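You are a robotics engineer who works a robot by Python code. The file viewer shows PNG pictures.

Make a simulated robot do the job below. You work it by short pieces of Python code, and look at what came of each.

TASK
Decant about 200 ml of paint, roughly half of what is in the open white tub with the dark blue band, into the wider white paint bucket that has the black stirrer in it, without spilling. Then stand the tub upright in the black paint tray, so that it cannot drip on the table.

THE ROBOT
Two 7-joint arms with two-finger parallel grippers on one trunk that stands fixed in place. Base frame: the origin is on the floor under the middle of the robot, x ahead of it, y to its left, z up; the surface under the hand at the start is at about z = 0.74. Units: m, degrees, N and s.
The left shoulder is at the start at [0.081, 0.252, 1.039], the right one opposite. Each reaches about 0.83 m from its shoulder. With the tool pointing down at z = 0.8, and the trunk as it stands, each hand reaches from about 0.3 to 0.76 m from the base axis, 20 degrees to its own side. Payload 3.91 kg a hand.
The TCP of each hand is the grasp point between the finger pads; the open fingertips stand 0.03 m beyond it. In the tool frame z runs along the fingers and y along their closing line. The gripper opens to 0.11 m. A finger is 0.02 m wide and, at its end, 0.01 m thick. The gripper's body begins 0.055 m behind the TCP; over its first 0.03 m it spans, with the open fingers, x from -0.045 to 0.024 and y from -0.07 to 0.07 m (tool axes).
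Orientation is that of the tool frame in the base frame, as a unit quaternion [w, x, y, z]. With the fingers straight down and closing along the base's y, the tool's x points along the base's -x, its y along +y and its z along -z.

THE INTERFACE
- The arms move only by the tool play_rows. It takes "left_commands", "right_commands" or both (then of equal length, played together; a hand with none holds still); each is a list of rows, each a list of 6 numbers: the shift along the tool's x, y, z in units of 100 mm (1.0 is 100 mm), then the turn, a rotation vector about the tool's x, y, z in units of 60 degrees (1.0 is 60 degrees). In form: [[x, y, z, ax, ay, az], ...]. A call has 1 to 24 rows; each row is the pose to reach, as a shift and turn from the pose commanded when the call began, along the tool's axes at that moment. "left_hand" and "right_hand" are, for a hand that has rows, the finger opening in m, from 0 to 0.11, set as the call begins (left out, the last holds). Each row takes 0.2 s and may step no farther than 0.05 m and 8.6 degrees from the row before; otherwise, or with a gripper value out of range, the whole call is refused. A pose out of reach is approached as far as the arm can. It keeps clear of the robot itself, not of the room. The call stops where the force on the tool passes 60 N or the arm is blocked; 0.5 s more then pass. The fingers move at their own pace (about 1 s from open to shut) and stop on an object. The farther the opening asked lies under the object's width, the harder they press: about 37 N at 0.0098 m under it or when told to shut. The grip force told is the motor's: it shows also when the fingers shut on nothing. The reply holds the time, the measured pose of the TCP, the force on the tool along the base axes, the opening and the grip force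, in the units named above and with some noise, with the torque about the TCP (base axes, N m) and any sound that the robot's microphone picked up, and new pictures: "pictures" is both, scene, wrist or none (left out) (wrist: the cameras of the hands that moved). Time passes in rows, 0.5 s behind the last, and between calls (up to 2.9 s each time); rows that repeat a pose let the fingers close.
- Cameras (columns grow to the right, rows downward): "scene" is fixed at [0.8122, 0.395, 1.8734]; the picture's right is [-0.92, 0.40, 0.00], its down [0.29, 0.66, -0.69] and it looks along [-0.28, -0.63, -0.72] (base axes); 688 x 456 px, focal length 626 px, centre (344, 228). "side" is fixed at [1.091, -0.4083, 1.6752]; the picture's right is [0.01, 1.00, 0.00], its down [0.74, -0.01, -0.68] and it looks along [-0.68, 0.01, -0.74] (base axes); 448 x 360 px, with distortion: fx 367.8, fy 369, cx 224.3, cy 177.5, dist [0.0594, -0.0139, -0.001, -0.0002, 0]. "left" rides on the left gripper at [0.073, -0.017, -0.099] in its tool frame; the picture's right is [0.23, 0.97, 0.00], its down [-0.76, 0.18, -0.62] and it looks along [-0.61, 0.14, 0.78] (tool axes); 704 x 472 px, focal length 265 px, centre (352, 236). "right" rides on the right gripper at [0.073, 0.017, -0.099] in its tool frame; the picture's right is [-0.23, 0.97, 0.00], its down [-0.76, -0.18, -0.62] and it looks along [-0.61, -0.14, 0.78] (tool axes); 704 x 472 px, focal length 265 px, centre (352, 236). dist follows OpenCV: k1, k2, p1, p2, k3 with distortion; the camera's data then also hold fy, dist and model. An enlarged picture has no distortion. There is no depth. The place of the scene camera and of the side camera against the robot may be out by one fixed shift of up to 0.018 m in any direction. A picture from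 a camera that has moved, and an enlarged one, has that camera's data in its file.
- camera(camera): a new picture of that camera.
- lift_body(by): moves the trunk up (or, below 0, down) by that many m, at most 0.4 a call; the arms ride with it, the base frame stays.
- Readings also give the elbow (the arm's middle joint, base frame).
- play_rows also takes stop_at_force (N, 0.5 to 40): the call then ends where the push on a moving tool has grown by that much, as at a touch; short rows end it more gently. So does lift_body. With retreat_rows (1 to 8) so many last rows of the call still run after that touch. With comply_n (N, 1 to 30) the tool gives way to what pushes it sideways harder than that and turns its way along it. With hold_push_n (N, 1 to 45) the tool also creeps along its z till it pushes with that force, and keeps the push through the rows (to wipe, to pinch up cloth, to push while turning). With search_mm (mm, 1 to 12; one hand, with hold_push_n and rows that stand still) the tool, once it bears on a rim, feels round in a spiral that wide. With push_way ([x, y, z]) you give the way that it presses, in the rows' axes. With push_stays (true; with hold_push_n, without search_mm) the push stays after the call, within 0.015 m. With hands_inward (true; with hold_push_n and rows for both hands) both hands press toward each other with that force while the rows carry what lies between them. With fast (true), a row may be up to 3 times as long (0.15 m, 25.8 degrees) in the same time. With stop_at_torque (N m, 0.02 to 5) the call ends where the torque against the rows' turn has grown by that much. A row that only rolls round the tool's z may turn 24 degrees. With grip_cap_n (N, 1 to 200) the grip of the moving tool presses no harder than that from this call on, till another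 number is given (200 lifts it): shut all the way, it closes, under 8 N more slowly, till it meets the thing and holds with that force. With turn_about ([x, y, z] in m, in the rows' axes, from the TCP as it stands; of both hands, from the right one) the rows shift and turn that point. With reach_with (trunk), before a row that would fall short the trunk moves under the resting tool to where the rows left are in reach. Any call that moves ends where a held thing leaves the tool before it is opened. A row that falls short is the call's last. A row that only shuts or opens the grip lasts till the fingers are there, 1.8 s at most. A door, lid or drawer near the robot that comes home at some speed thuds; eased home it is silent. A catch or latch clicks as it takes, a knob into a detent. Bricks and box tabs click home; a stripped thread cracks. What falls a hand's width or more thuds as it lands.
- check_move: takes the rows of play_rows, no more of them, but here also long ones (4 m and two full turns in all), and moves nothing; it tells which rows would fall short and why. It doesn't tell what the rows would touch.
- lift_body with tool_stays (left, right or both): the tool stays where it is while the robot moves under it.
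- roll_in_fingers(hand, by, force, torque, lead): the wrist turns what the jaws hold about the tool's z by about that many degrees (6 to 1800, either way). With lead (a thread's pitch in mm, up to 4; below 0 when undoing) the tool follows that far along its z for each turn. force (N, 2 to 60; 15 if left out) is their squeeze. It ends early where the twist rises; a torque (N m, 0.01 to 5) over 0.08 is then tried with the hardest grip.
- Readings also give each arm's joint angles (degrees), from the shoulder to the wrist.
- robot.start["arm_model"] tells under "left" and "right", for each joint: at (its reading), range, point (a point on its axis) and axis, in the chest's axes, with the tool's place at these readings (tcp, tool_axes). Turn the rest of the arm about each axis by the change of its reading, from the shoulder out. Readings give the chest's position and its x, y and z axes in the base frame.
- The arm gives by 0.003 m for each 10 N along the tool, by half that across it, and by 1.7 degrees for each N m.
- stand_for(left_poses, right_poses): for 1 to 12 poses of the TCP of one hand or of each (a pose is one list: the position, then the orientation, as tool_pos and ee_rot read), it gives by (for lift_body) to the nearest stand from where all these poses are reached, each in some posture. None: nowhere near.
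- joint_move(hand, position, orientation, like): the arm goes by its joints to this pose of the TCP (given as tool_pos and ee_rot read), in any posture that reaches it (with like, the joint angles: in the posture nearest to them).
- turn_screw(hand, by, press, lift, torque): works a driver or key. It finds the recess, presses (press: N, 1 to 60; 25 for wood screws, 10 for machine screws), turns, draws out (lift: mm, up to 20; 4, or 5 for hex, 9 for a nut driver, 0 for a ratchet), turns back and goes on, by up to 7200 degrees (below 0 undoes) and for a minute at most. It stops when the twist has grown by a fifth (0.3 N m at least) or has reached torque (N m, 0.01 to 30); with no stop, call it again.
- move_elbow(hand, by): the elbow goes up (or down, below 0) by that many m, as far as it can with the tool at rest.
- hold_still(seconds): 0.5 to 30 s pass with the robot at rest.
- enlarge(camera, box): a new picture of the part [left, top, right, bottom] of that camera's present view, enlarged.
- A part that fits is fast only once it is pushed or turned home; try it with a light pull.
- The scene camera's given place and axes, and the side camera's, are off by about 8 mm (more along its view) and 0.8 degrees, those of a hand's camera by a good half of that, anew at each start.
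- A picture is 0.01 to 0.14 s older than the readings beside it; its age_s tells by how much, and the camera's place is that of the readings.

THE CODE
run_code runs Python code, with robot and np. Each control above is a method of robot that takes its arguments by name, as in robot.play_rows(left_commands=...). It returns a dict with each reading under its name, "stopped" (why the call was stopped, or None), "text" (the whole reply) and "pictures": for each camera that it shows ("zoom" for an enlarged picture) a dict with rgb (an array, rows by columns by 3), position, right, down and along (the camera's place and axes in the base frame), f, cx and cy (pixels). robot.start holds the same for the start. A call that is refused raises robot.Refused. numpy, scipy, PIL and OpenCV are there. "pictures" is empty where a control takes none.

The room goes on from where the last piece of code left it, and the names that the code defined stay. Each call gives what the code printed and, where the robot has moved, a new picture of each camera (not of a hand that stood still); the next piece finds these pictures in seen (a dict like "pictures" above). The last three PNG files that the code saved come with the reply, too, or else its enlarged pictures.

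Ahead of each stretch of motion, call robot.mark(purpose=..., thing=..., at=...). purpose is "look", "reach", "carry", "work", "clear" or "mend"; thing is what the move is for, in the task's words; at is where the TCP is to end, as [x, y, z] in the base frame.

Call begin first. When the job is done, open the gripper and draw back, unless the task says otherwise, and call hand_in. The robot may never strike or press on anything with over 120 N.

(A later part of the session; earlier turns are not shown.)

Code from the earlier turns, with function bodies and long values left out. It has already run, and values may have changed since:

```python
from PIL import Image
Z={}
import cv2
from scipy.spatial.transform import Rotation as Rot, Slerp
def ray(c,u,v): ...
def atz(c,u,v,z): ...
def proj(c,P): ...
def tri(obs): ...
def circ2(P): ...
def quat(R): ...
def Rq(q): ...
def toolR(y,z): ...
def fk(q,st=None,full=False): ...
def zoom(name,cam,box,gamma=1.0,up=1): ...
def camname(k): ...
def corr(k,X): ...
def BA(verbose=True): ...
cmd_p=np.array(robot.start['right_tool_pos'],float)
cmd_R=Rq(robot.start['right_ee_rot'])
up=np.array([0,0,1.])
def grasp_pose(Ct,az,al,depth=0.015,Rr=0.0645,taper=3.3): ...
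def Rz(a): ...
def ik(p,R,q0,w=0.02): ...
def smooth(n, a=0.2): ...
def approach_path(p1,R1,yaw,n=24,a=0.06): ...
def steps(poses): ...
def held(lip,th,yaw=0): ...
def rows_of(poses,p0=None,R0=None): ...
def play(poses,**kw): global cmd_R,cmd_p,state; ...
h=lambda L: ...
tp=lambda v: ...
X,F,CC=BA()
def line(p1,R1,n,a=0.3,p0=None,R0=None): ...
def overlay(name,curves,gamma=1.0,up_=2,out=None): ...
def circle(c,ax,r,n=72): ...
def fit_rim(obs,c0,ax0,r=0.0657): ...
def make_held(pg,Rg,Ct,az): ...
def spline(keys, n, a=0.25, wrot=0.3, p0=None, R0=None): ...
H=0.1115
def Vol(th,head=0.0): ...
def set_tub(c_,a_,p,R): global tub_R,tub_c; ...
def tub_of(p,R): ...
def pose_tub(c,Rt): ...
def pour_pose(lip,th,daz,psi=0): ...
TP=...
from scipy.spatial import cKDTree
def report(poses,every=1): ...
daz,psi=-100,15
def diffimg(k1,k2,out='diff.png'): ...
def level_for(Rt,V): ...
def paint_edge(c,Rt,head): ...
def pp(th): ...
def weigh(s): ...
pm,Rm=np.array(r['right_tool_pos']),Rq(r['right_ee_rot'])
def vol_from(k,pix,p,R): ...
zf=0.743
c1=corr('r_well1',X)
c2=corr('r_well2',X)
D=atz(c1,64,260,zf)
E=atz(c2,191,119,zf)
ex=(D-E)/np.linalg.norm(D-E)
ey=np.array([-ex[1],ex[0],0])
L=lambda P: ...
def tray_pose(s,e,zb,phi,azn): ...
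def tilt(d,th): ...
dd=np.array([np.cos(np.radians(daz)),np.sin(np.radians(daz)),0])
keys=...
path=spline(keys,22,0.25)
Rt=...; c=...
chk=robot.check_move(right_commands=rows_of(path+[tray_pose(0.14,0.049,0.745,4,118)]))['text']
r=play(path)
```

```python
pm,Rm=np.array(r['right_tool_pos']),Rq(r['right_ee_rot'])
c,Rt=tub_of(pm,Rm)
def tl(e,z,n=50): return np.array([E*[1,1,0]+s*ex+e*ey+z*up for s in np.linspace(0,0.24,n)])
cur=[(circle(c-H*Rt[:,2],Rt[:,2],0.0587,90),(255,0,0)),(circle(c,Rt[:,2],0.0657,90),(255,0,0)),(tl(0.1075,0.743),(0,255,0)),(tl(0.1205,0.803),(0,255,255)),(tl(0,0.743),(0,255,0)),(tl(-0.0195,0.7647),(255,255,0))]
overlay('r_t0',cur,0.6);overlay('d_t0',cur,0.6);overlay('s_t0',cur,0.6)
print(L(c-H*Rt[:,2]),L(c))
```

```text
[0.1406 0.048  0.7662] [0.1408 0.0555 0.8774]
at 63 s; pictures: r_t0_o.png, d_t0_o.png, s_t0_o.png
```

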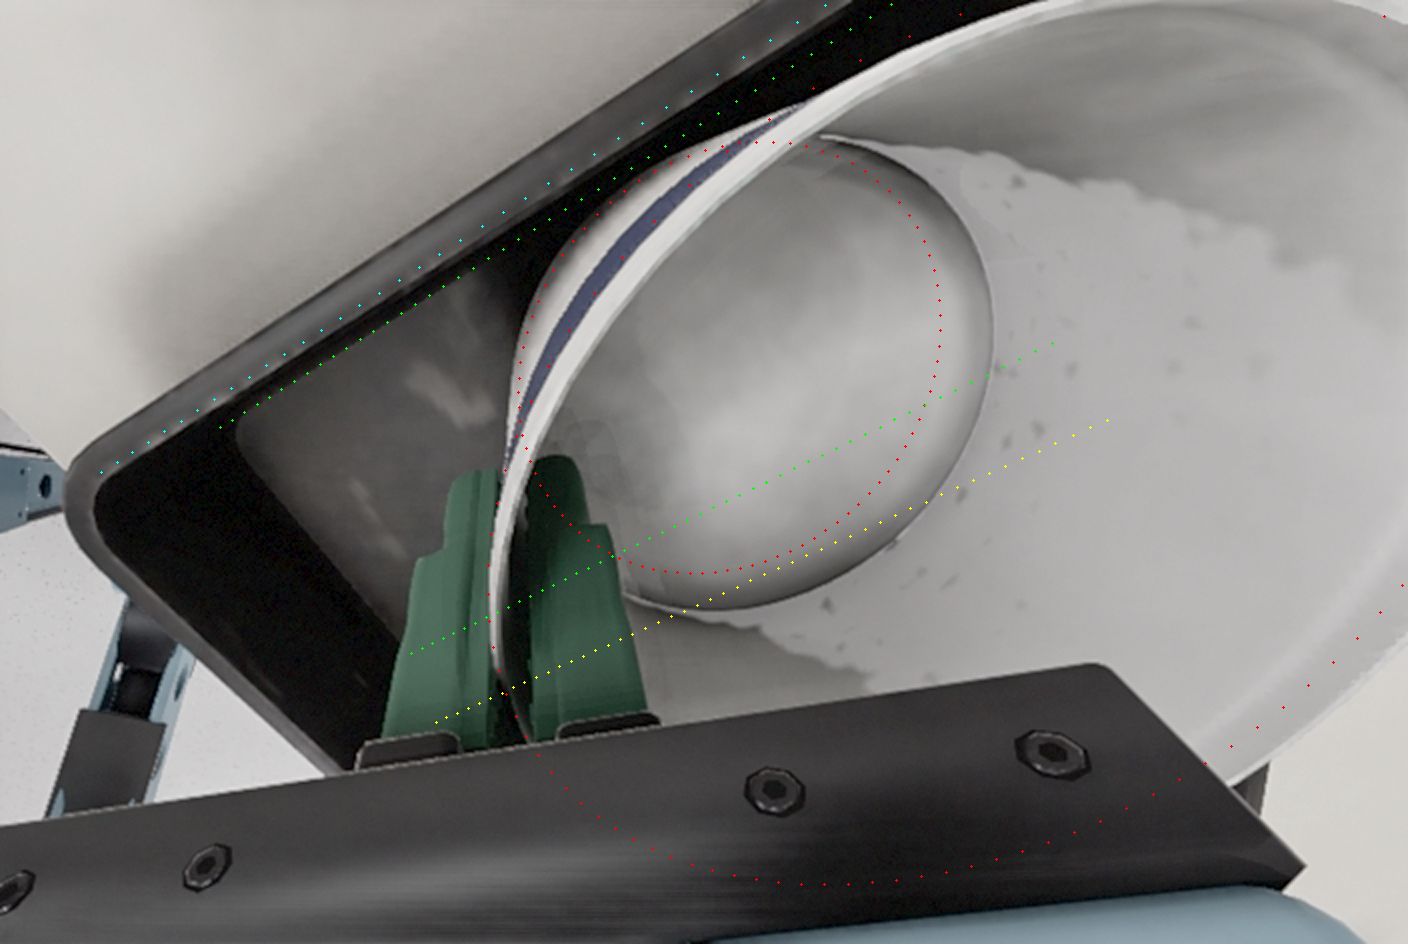

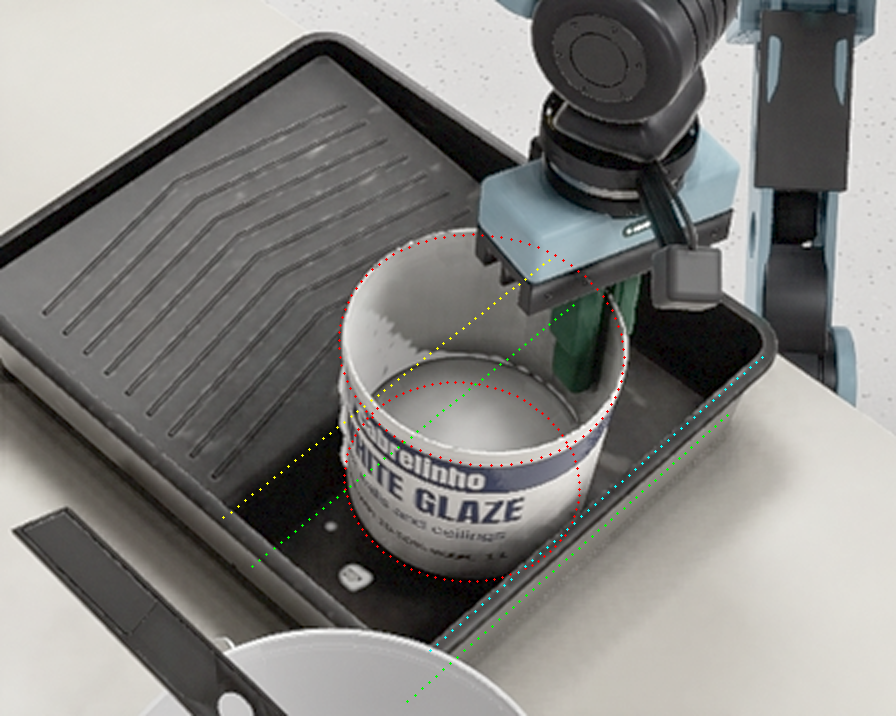

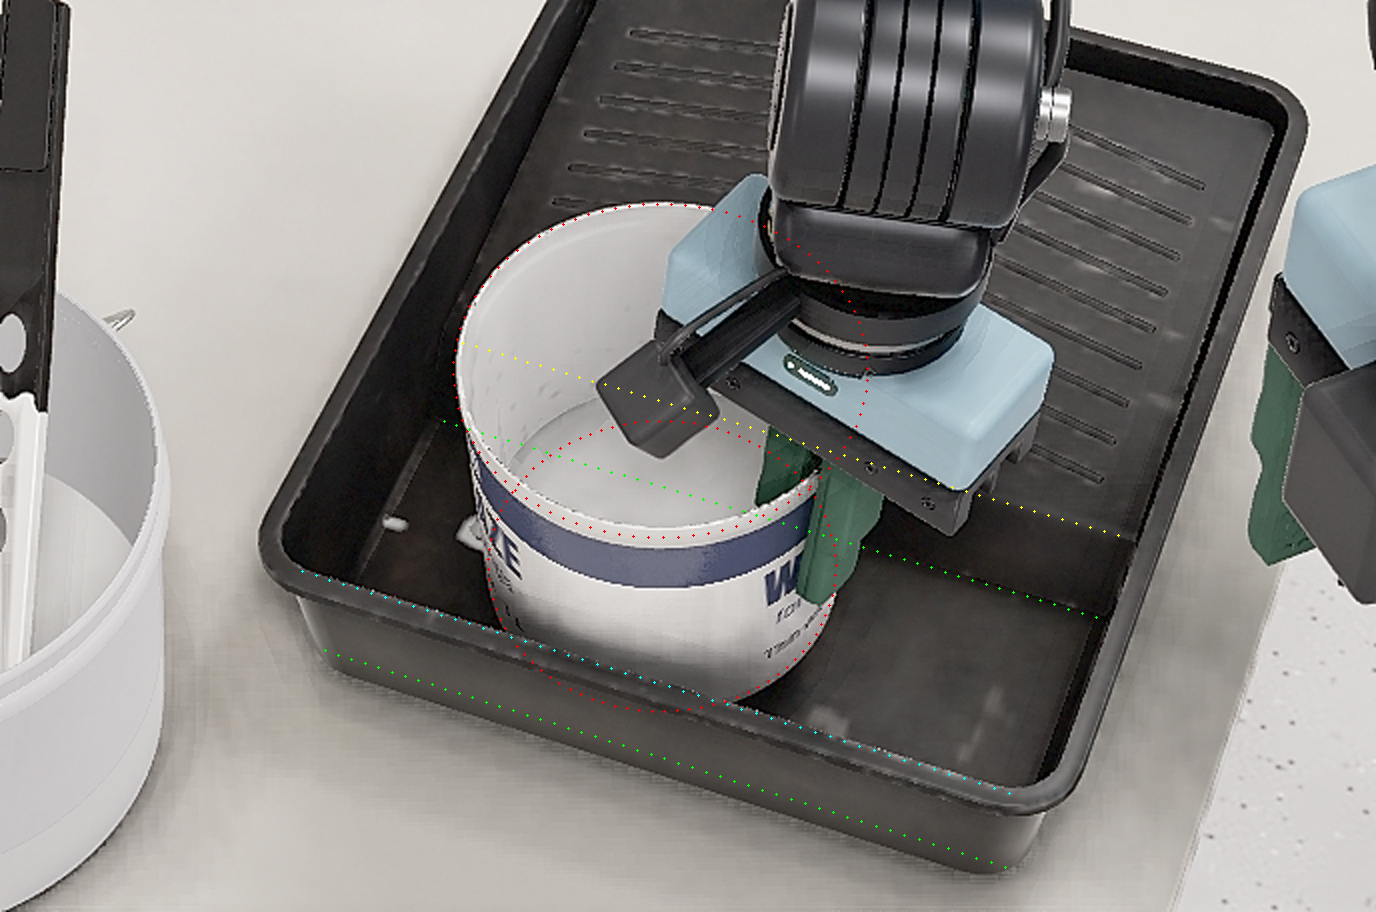

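```python
k=tray_pose(0.14,0.0472,0.742,4,118)
p0_=cmd_p.copy()
path=[(p0_+(k[0]-p0_)*s,k[1]) for s in [0.15,0.33,0.48,0.59,0.68,0.75,0.81,0.86,0.91,0.955,1.0]]
r=play(path,stop_at_force=3.0)
pm,Rm=np.array(r['right_tool_pos']),Rq(r['right_ee_rot']);c,Rt=tub_of(pm,Rm);print(L(c-H*Rt[:,2]),L(c))
zoom('r_t1','right',[150,0,704,330],0.7,2)
zoom('s_t1','scene',[290,210,450,350],0.7,2)
zoom('d_t1','side',[170,140,300,260],0.7,2)
```

```text
t: 65.5
left_tool_pos: [0.4327, -0.0001, 1.1658]
left_ee_rot: [0.0, -0.001, 1.0, 0.0]
left_contact_force: [0.1, 0.3, 0.7]
left_torque: [-0.04, -0.01, 0.04]
left_finger_gap: 0.1099
left_gripper_force: 0.0
left_joint angles: [153.0, 7.3, -71.8, 78.0, -63.2, 115.1, -98.2]
left_elbow: [0.365, 0.2668, 1.2118]
right_tool_pos: [0.416, -0.3066, 0.8294]
right_ee_rot: [0.026, 0.967, 0.252, 0.036]
right_contact_force: [-0.6, -0.3, -1.7]
right_torque: [0.17, 0.04, -0.02]
right_finger_gap: 0.0045
right_gripper_force: 36.6
right_joint angles: [-6.2, 129.2, 24.0, 130.4, -85.8, 54.2, 33.0]
right_elbow: [0.2433, -0.5006, 1.1908]
right joints allow a turn about the tool's z of: [140.0, -200.0]
trunk travel left (down, up): [-0.301, 0.213]
chest position: [0.0646, 0.0001, 1.0505]
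chest axes: [[0.8333, 0.0, -0.5528], [0.0, 1.0, 0.0], [0.5528, 0.0, 0.8333]]
stopped in row 10 (right hand): the force on the tool changed by as much as was asked; the commanded pose now lies on the row's line, as far along as the tool got
err [0.0012 0.0002 0.0051] [ 0.1953 -0.136  -0.31  ]
[0.1405 0.0483 0.7469] [0.1406 0.0556 0.8582]
at 66 s; pictures: scene, right, side, r_t1.png, s_t1.png, d_t1.png
```

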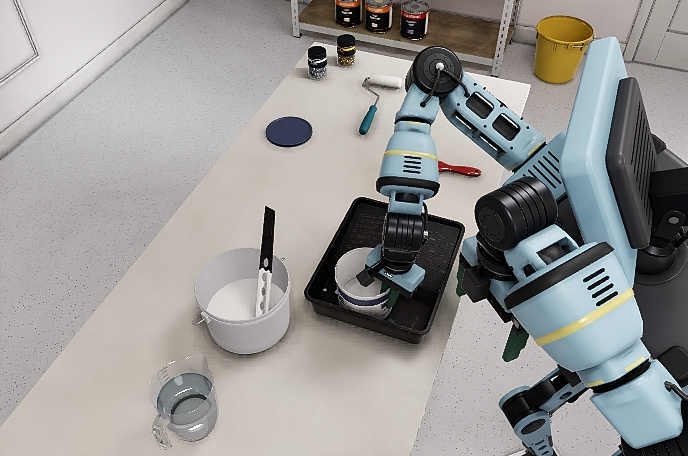

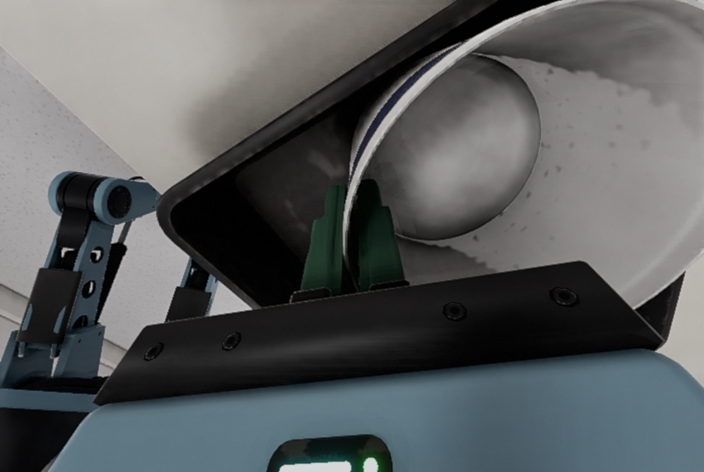

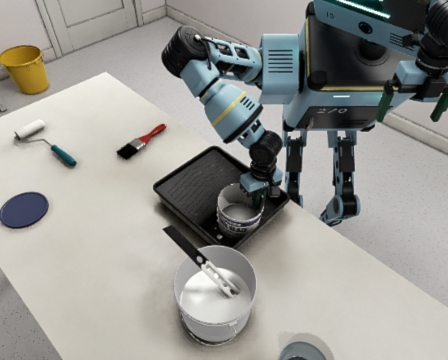

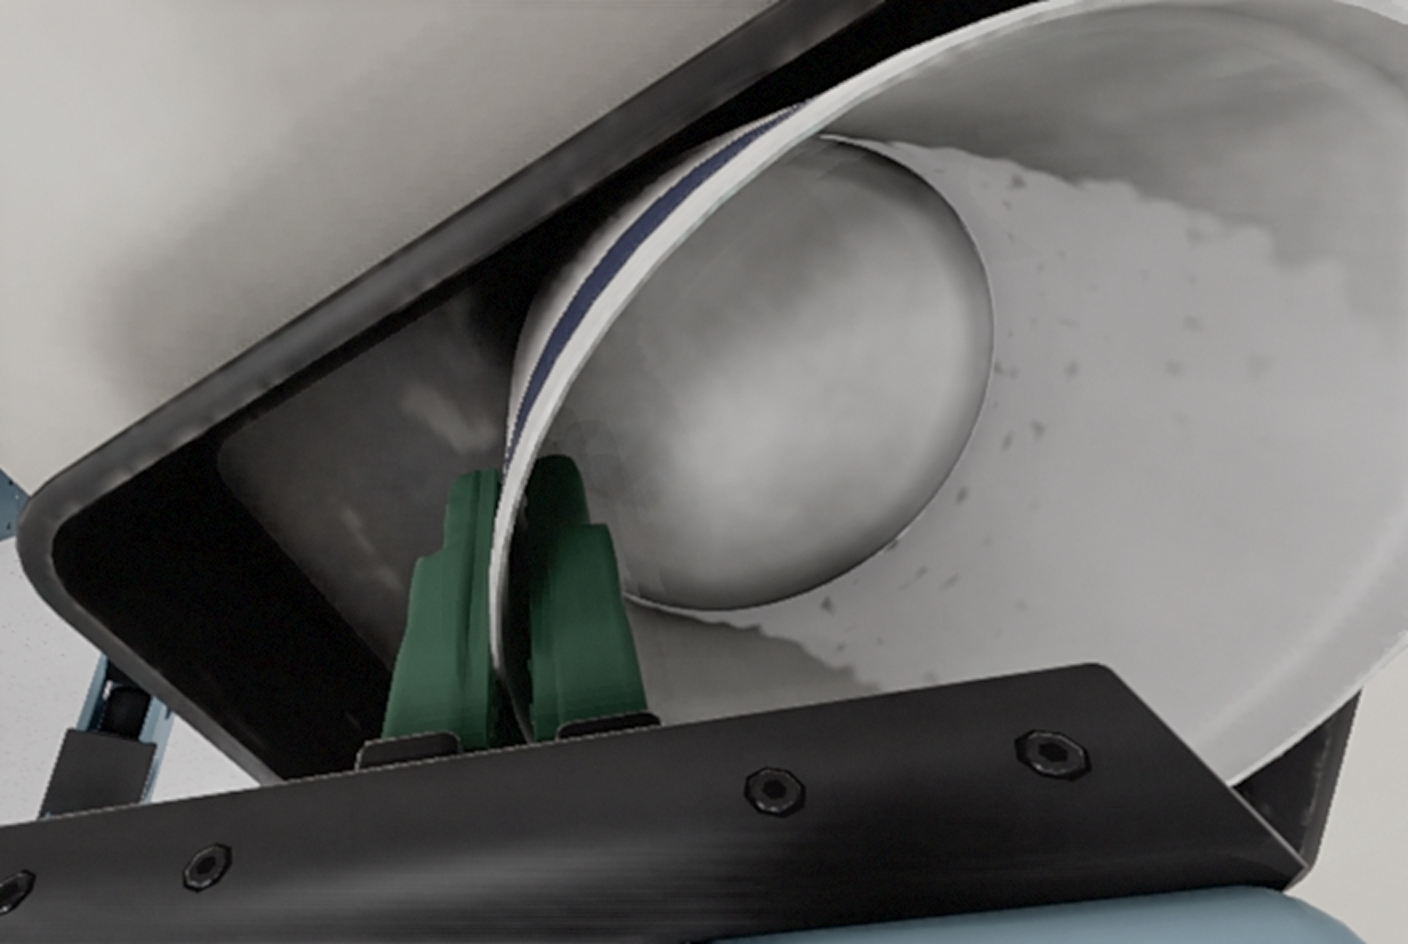

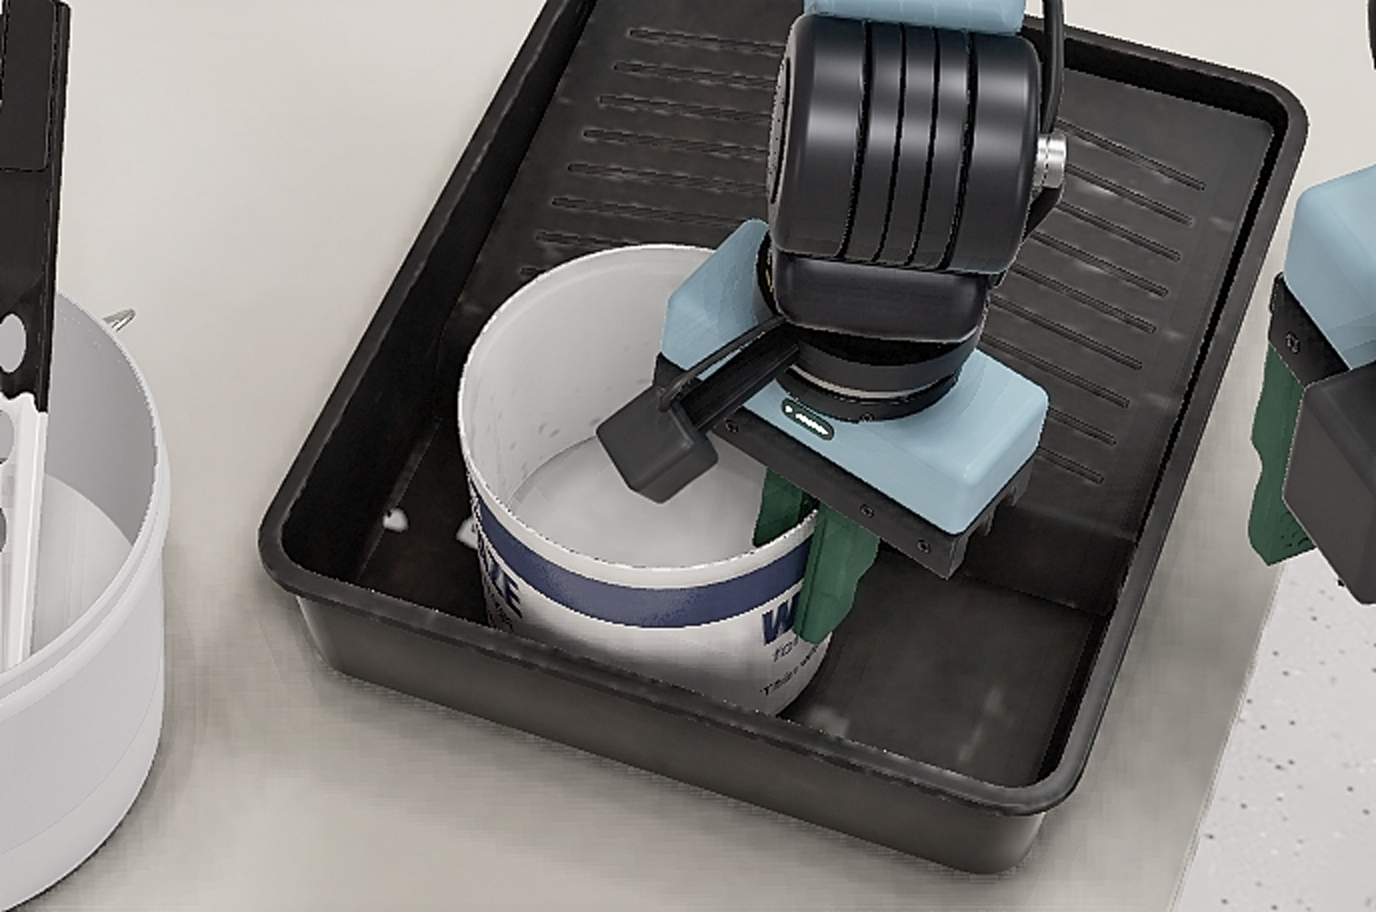

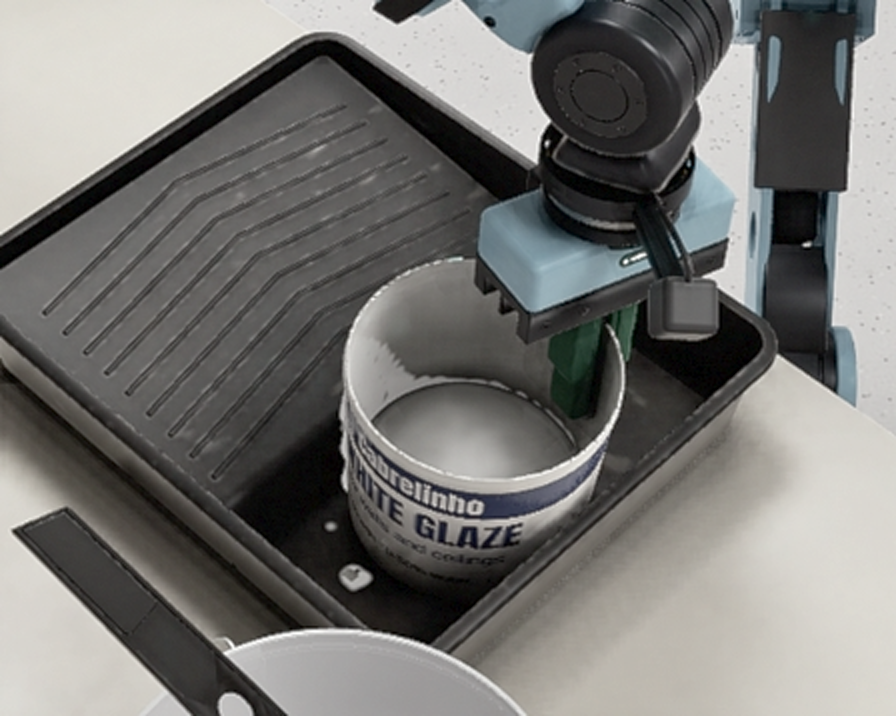

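```python
pend=cmd_p+np.array([-0.03,-0.02,0.21])
robot.mark(purpose='clear',thing='tub standing in the black paint tray',at=[float(v) for v in pend])
r=play([(cmd_p.copy(),cmd_R.copy())],right_hand=0.04)
zoom('r_t2','right',[150,0,704,330],0.7,2)
if r['stopped'] is None and np.linalg.norm(r['right_contact_force'])<2.5 and r['right_finger_gap']>0.03:
    path=spline([(cmd_p-0.08*cmd_R[:,2],cmd_R),(pend,cmd_R)],11,0.35)
    chk=robot.check_move(right_commands=rows_of(path))['text'];print(chk)
    if chk.startswith('every'):
        r=play(path,right_hand=0.09)
zoom('s_t2','scene',[290,210,450,350],0.7,2)
zoom('d_t2','side',[170,140,300,260],0.7,2)
```

```text
t: 66.6
left_tool_pos: [0.4326, -0.0001, 1.1658]
left_ee_rot: [0.0, -0.001, 1.0, 0.0]
left_contact_force: [0.0, -0.3, -0.7]
left_mean force: [0.17, -0.22, 0.12]
left_torque: [0.03, 0.01, -0.02]
left_finger_gap: 0.1099
left_gripper_force: 0.0
left_joint angles: [153.0, 7.3, -71.8, 78.0, -63.2, 115.1, -98.2]
left_elbow: [0.365, 0.2668, 1.2118]
right_tool_pos: [0.4161, -0.306, 0.8304]
right_ee_rot: [0.026, 0.967, 0.252, 0.036]
right_contact_force: [0.2, 0.4, 0.1]
right_mean force: [-0.18, 0.05, -0.65]
right_torque: [0.02, 0.0, 0.01]
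right_finger_gap: 0.0396
right_gripper_force: 0.0
right_joint angles: [-6.2, 129.2, 24.1, 130.2, -85.6, 54.2, 32.7]
right_elbow: [0.2433, -0.5006, 1.1908]
right joints allow a turn about the tool's z of: [140.0, -200.0]
trunk travel left (down, up): [-0.301, 0.213]
chest position: [0.0645, 0.0001, 1.0505]
chest axes: [[0.8334, 0.0, -0.5527], [0.0, 1.0, 0.0], [0.5527, 0.0, 0.8334]]
err [0.0001 0.0006 0.001 ] [0. 0. 0.]
every row is in reach
t: 70.0
left_tool_pos: [0.4326, -0.0001, 1.1659]
left_ee_rot: [0.0, -0.001, 1.0, 0.0]
left_contact_force: [-0.5, -0.3, 0.1]
left_torque: [-0.01, 0.0, 0.01]
left_finger_gap: 0.1099
left_gripper_force: 0.1
left_joint angles: [153.0, 7.3, -71.8, 78.0, -63.2, 115.1, -98.2]
left_elbow: [0.365, 0.2668, 1.2118]
right_tool_pos: [0.3853, -0.3261, 1.04]
right_ee_rot: [0.026, 0.967, 0.253, 0.035]
right_contact_force: [0.0, 0.0, 0.1]
right_torque: [0.01, 0.0, 0.01]
right_finger_gap: 0.0903
right_gripper_force: 0.1
right_joint angles: [25.0, 123.3, 31.0, 124.5, -56.6, 84.5, 16.1]
right_elbow: [0.1355, -0.5224, 1.2292]
right joints allow a turn about the tool's z of: [170.0, -190.0]
trunk travel left (down, up): [-0.301, 0.213]
chest position: [0.0645, 0.0001, 1.0505]
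chest axes: [[0.8334, 0.0, -0.5527], [0.0, 1.0, 0.0], [0.5527, 0.0, 0.8334]]
err [-0.0007  0.0005  0.0006] [-0.033   0.1137  0.1077]
at 70 s; pictures: scene, right, side, r_t2.png, s_t2.png, d_t2.png
```

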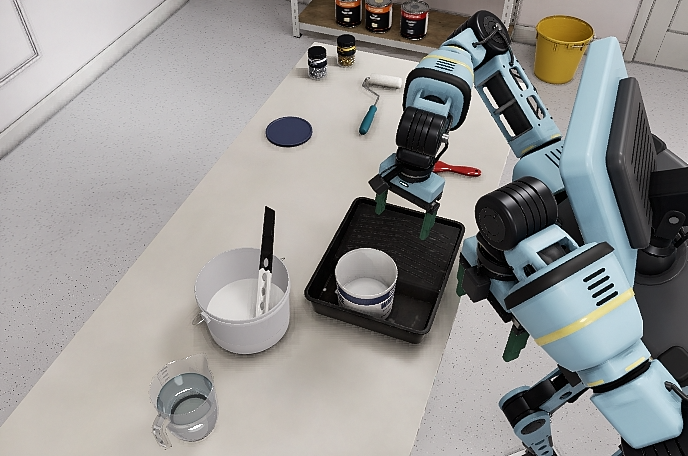

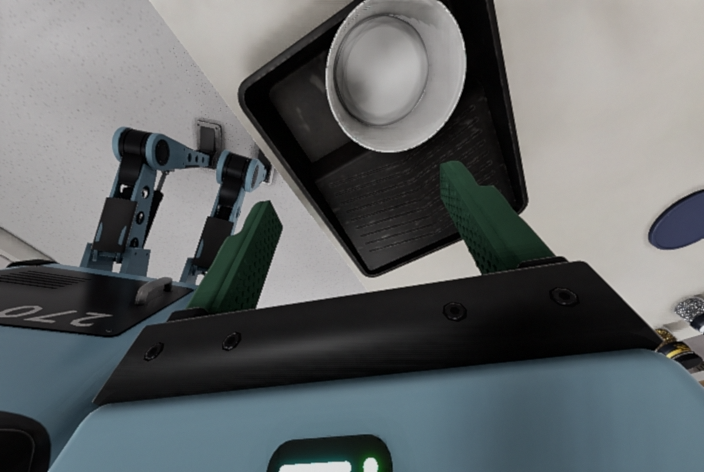

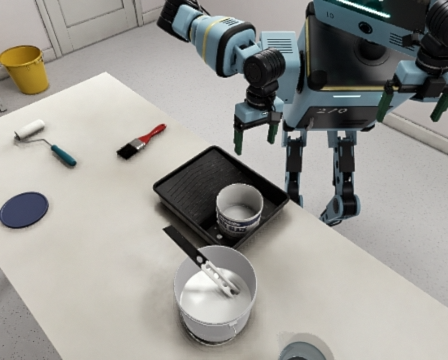

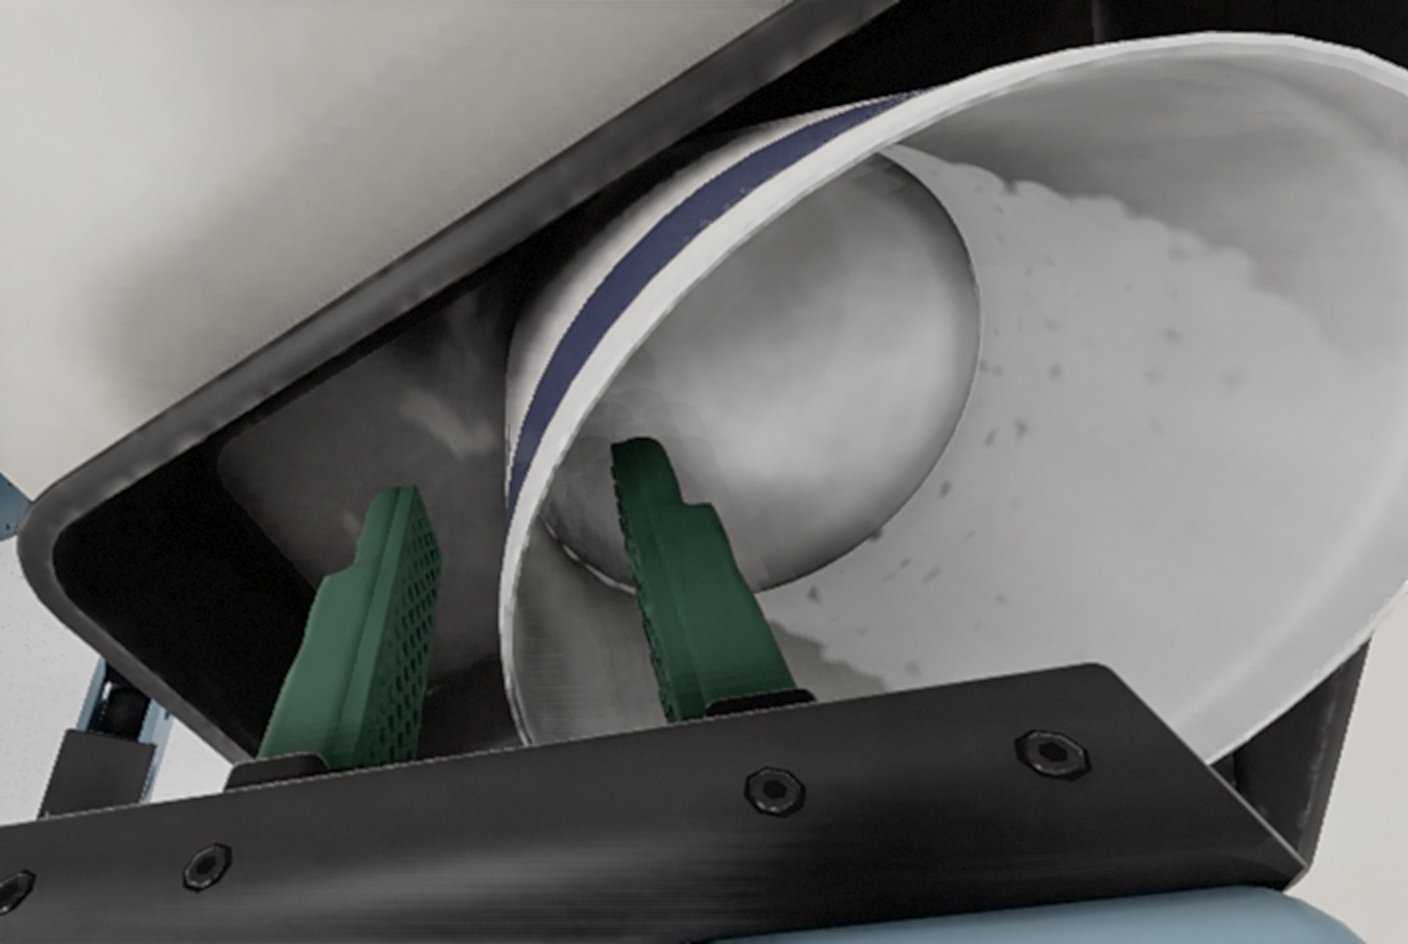

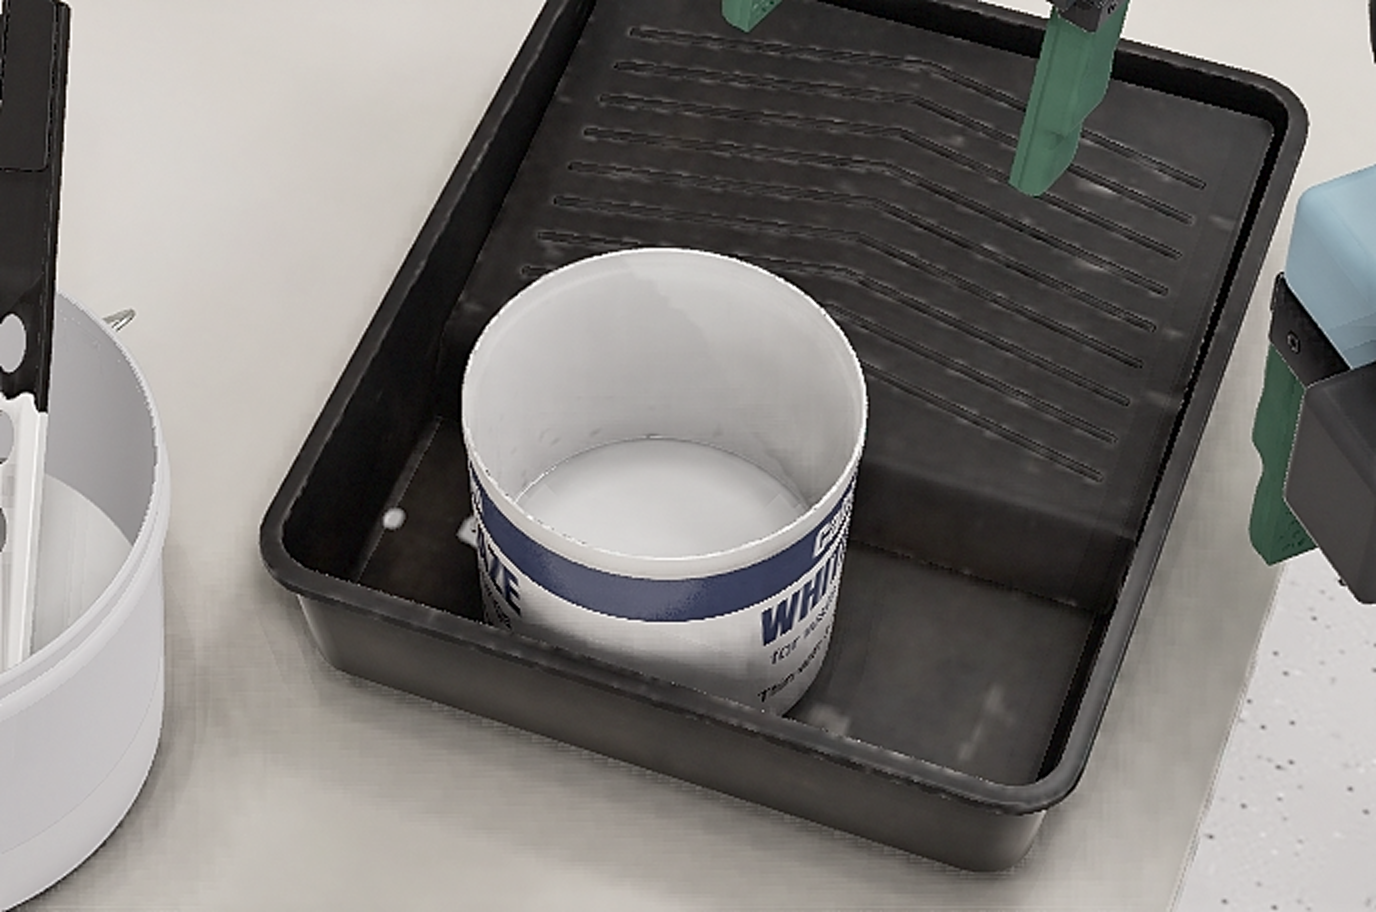

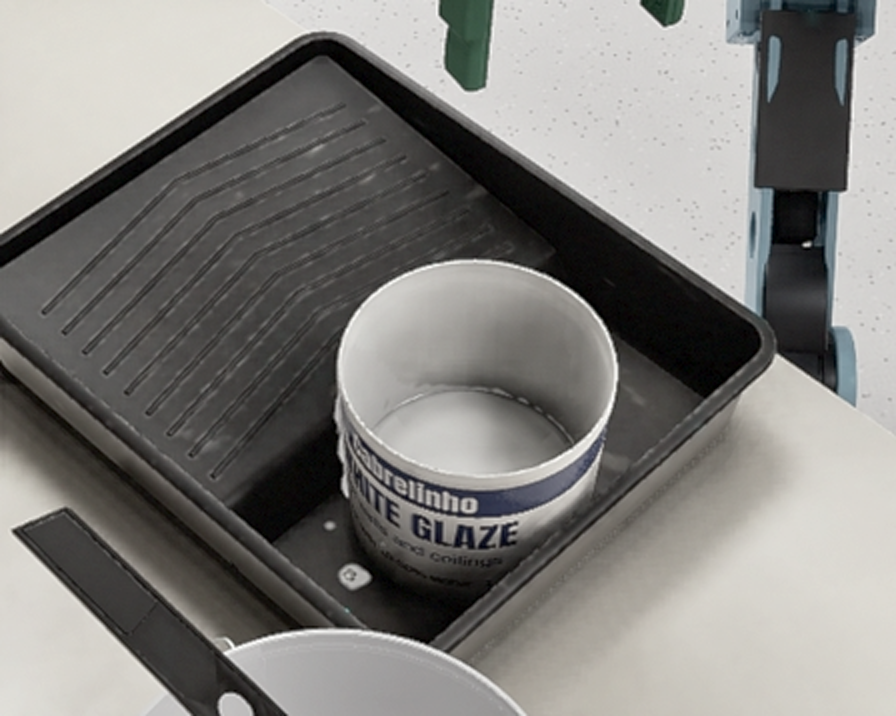

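```python
s5=h([(462,410),(480,335),(550,272),(660,246),(770,272),(845,335),(868,415),(845,485),(770,540),(660,560),(560,538),(490,485)])
d5=h([(336,365),(355,312),(410,272),(475,259),(550,275),(600,315),(618,368),(600,425),(545,463),(475,475),(405,458),(355,418)])
c_,a_,e_=fit_rim([('s_t2',s5),('d_t2',d5)],c,up);print(L(c_),a_,np.degrees(np.arccos(a_[2])),e_)
zoom('s_f','scene',[170,195,320,365],1,1);zoom('d_f','side',[145,215,285,355],1,1)
zoom('s_gap','scene',[265,235,345,335],1,2)
zoom('l_f','left',[0,60,230,250],1,2)
a=np.hstack([Z['s_bucket']['rgb'][100:456,150:550],Z['s_f']['rgb'][100:456,150:550]]);b=np.hstack([Z['d_bucket']['rgb'][:,24:424],Z['d_f']['rgb'][:,24:424]])
Image.fromarray(cv2.resize(np.vstack([a,b]),None,fx=2,fy=2,interpolation=cv2.INTER_CUBIC)).save('before_after.png')
```

```text
[0.139  0.0532 0.8599] [-0.0155 -0.0058  0.9999] 0.9465322516416655 0.0008855445435252152
at 70 s; pictures: s_gap.png, l_f.png, before_after.png
```

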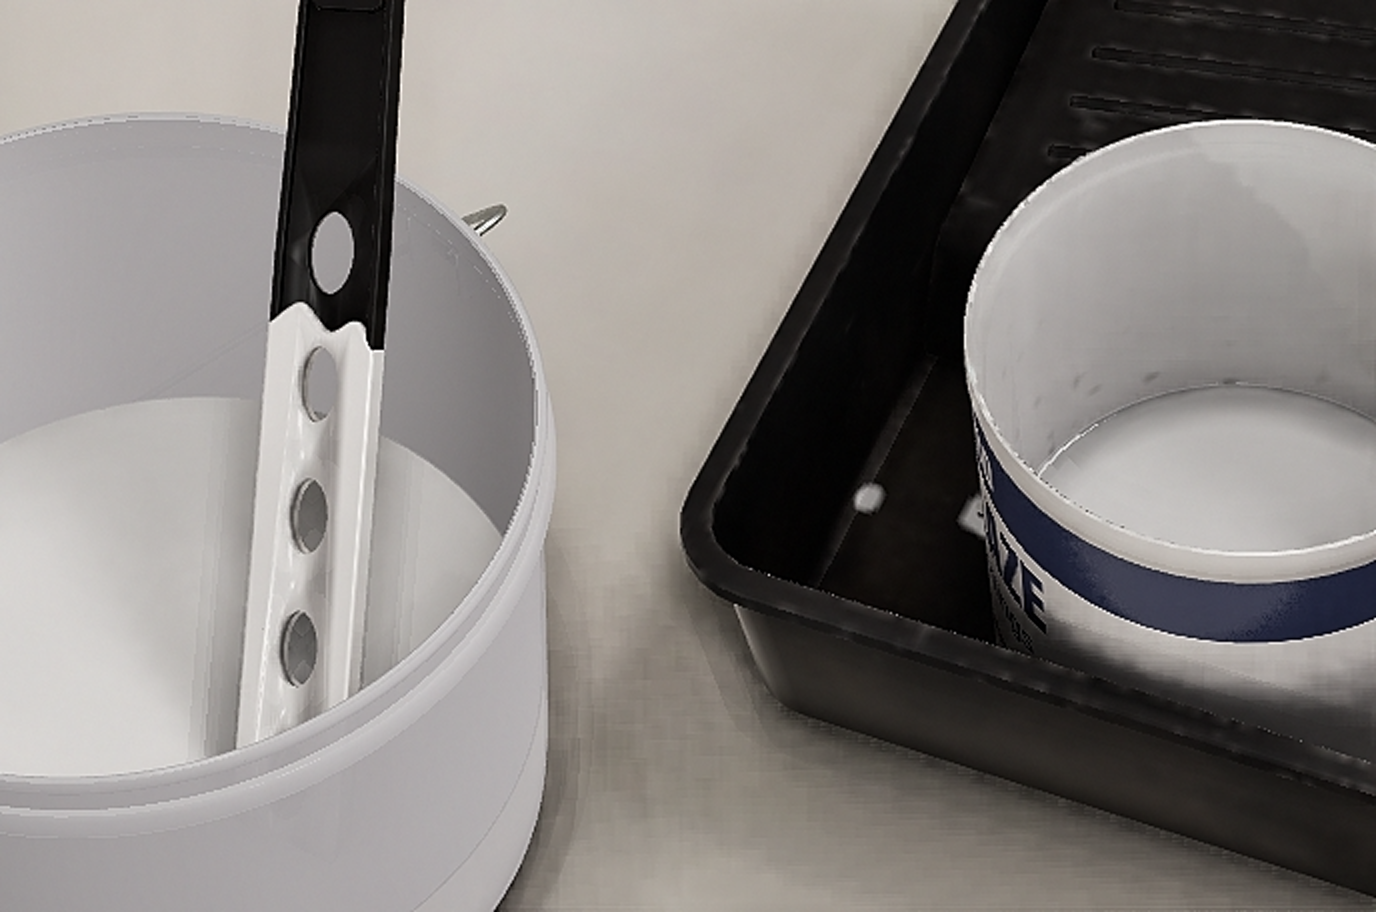

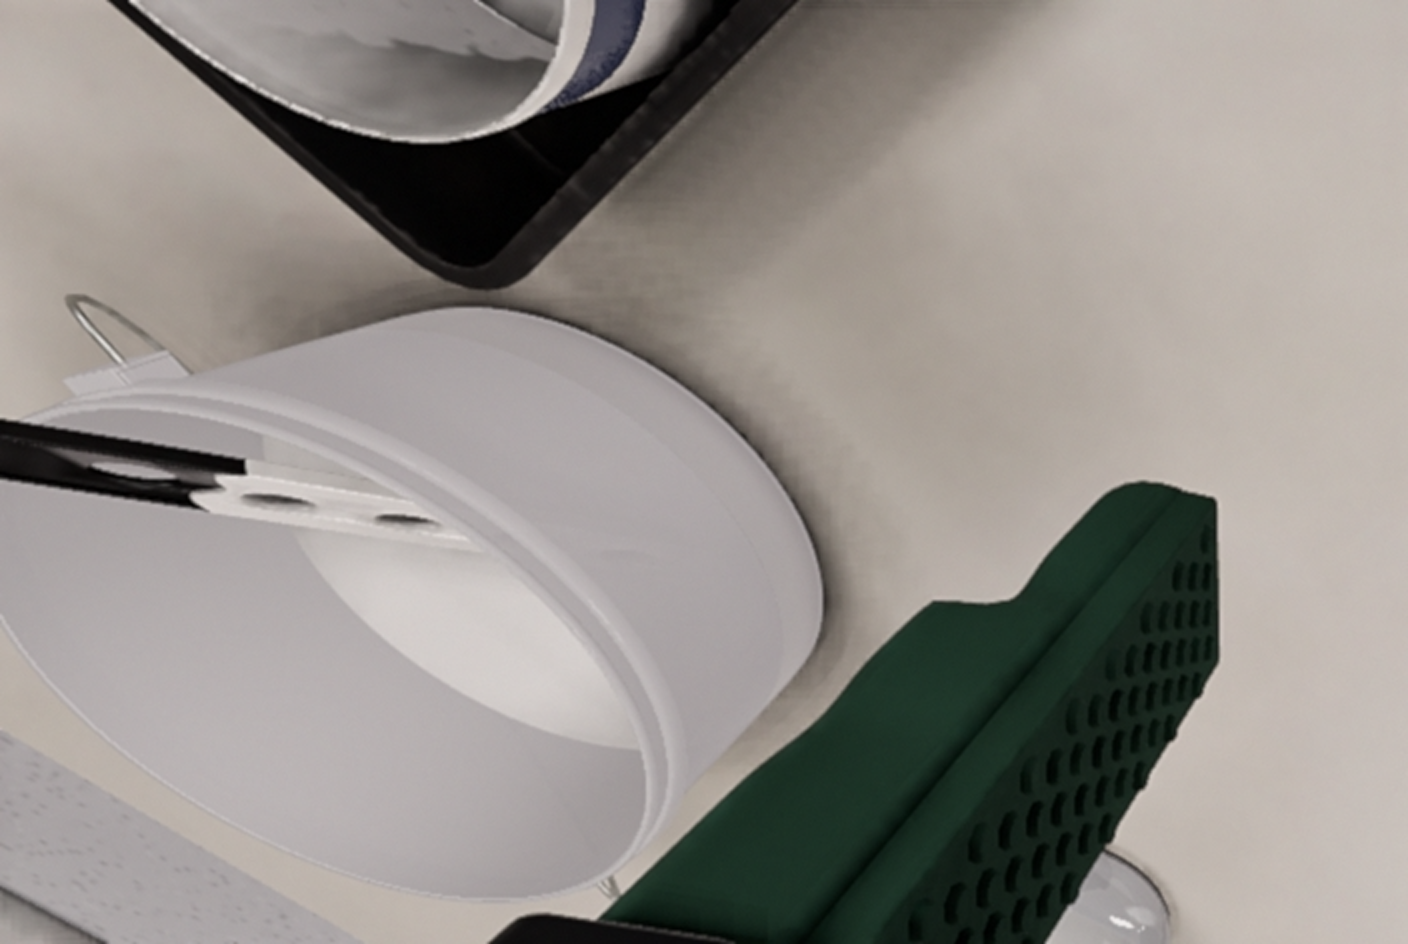

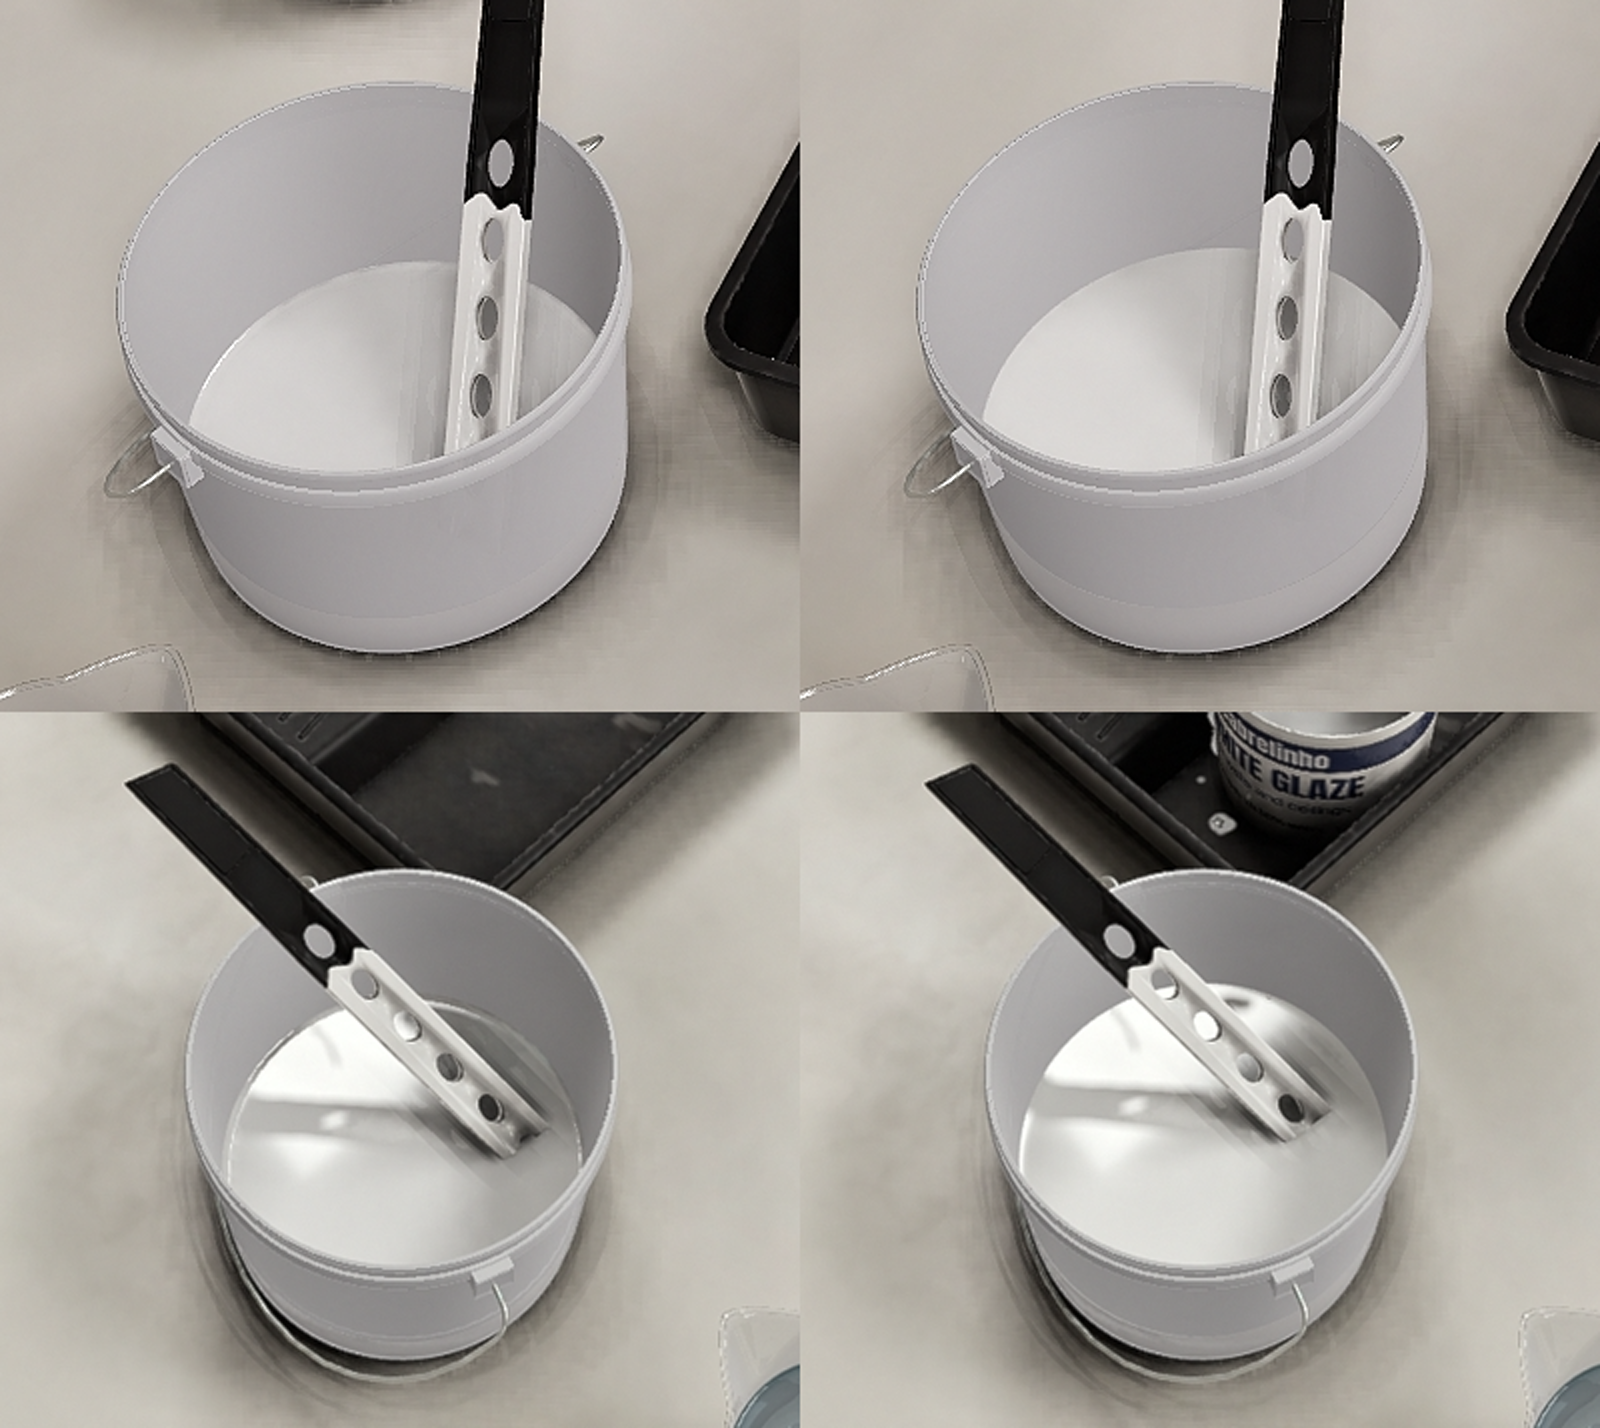

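Request:
hand_in()

```text
Handed in.
```

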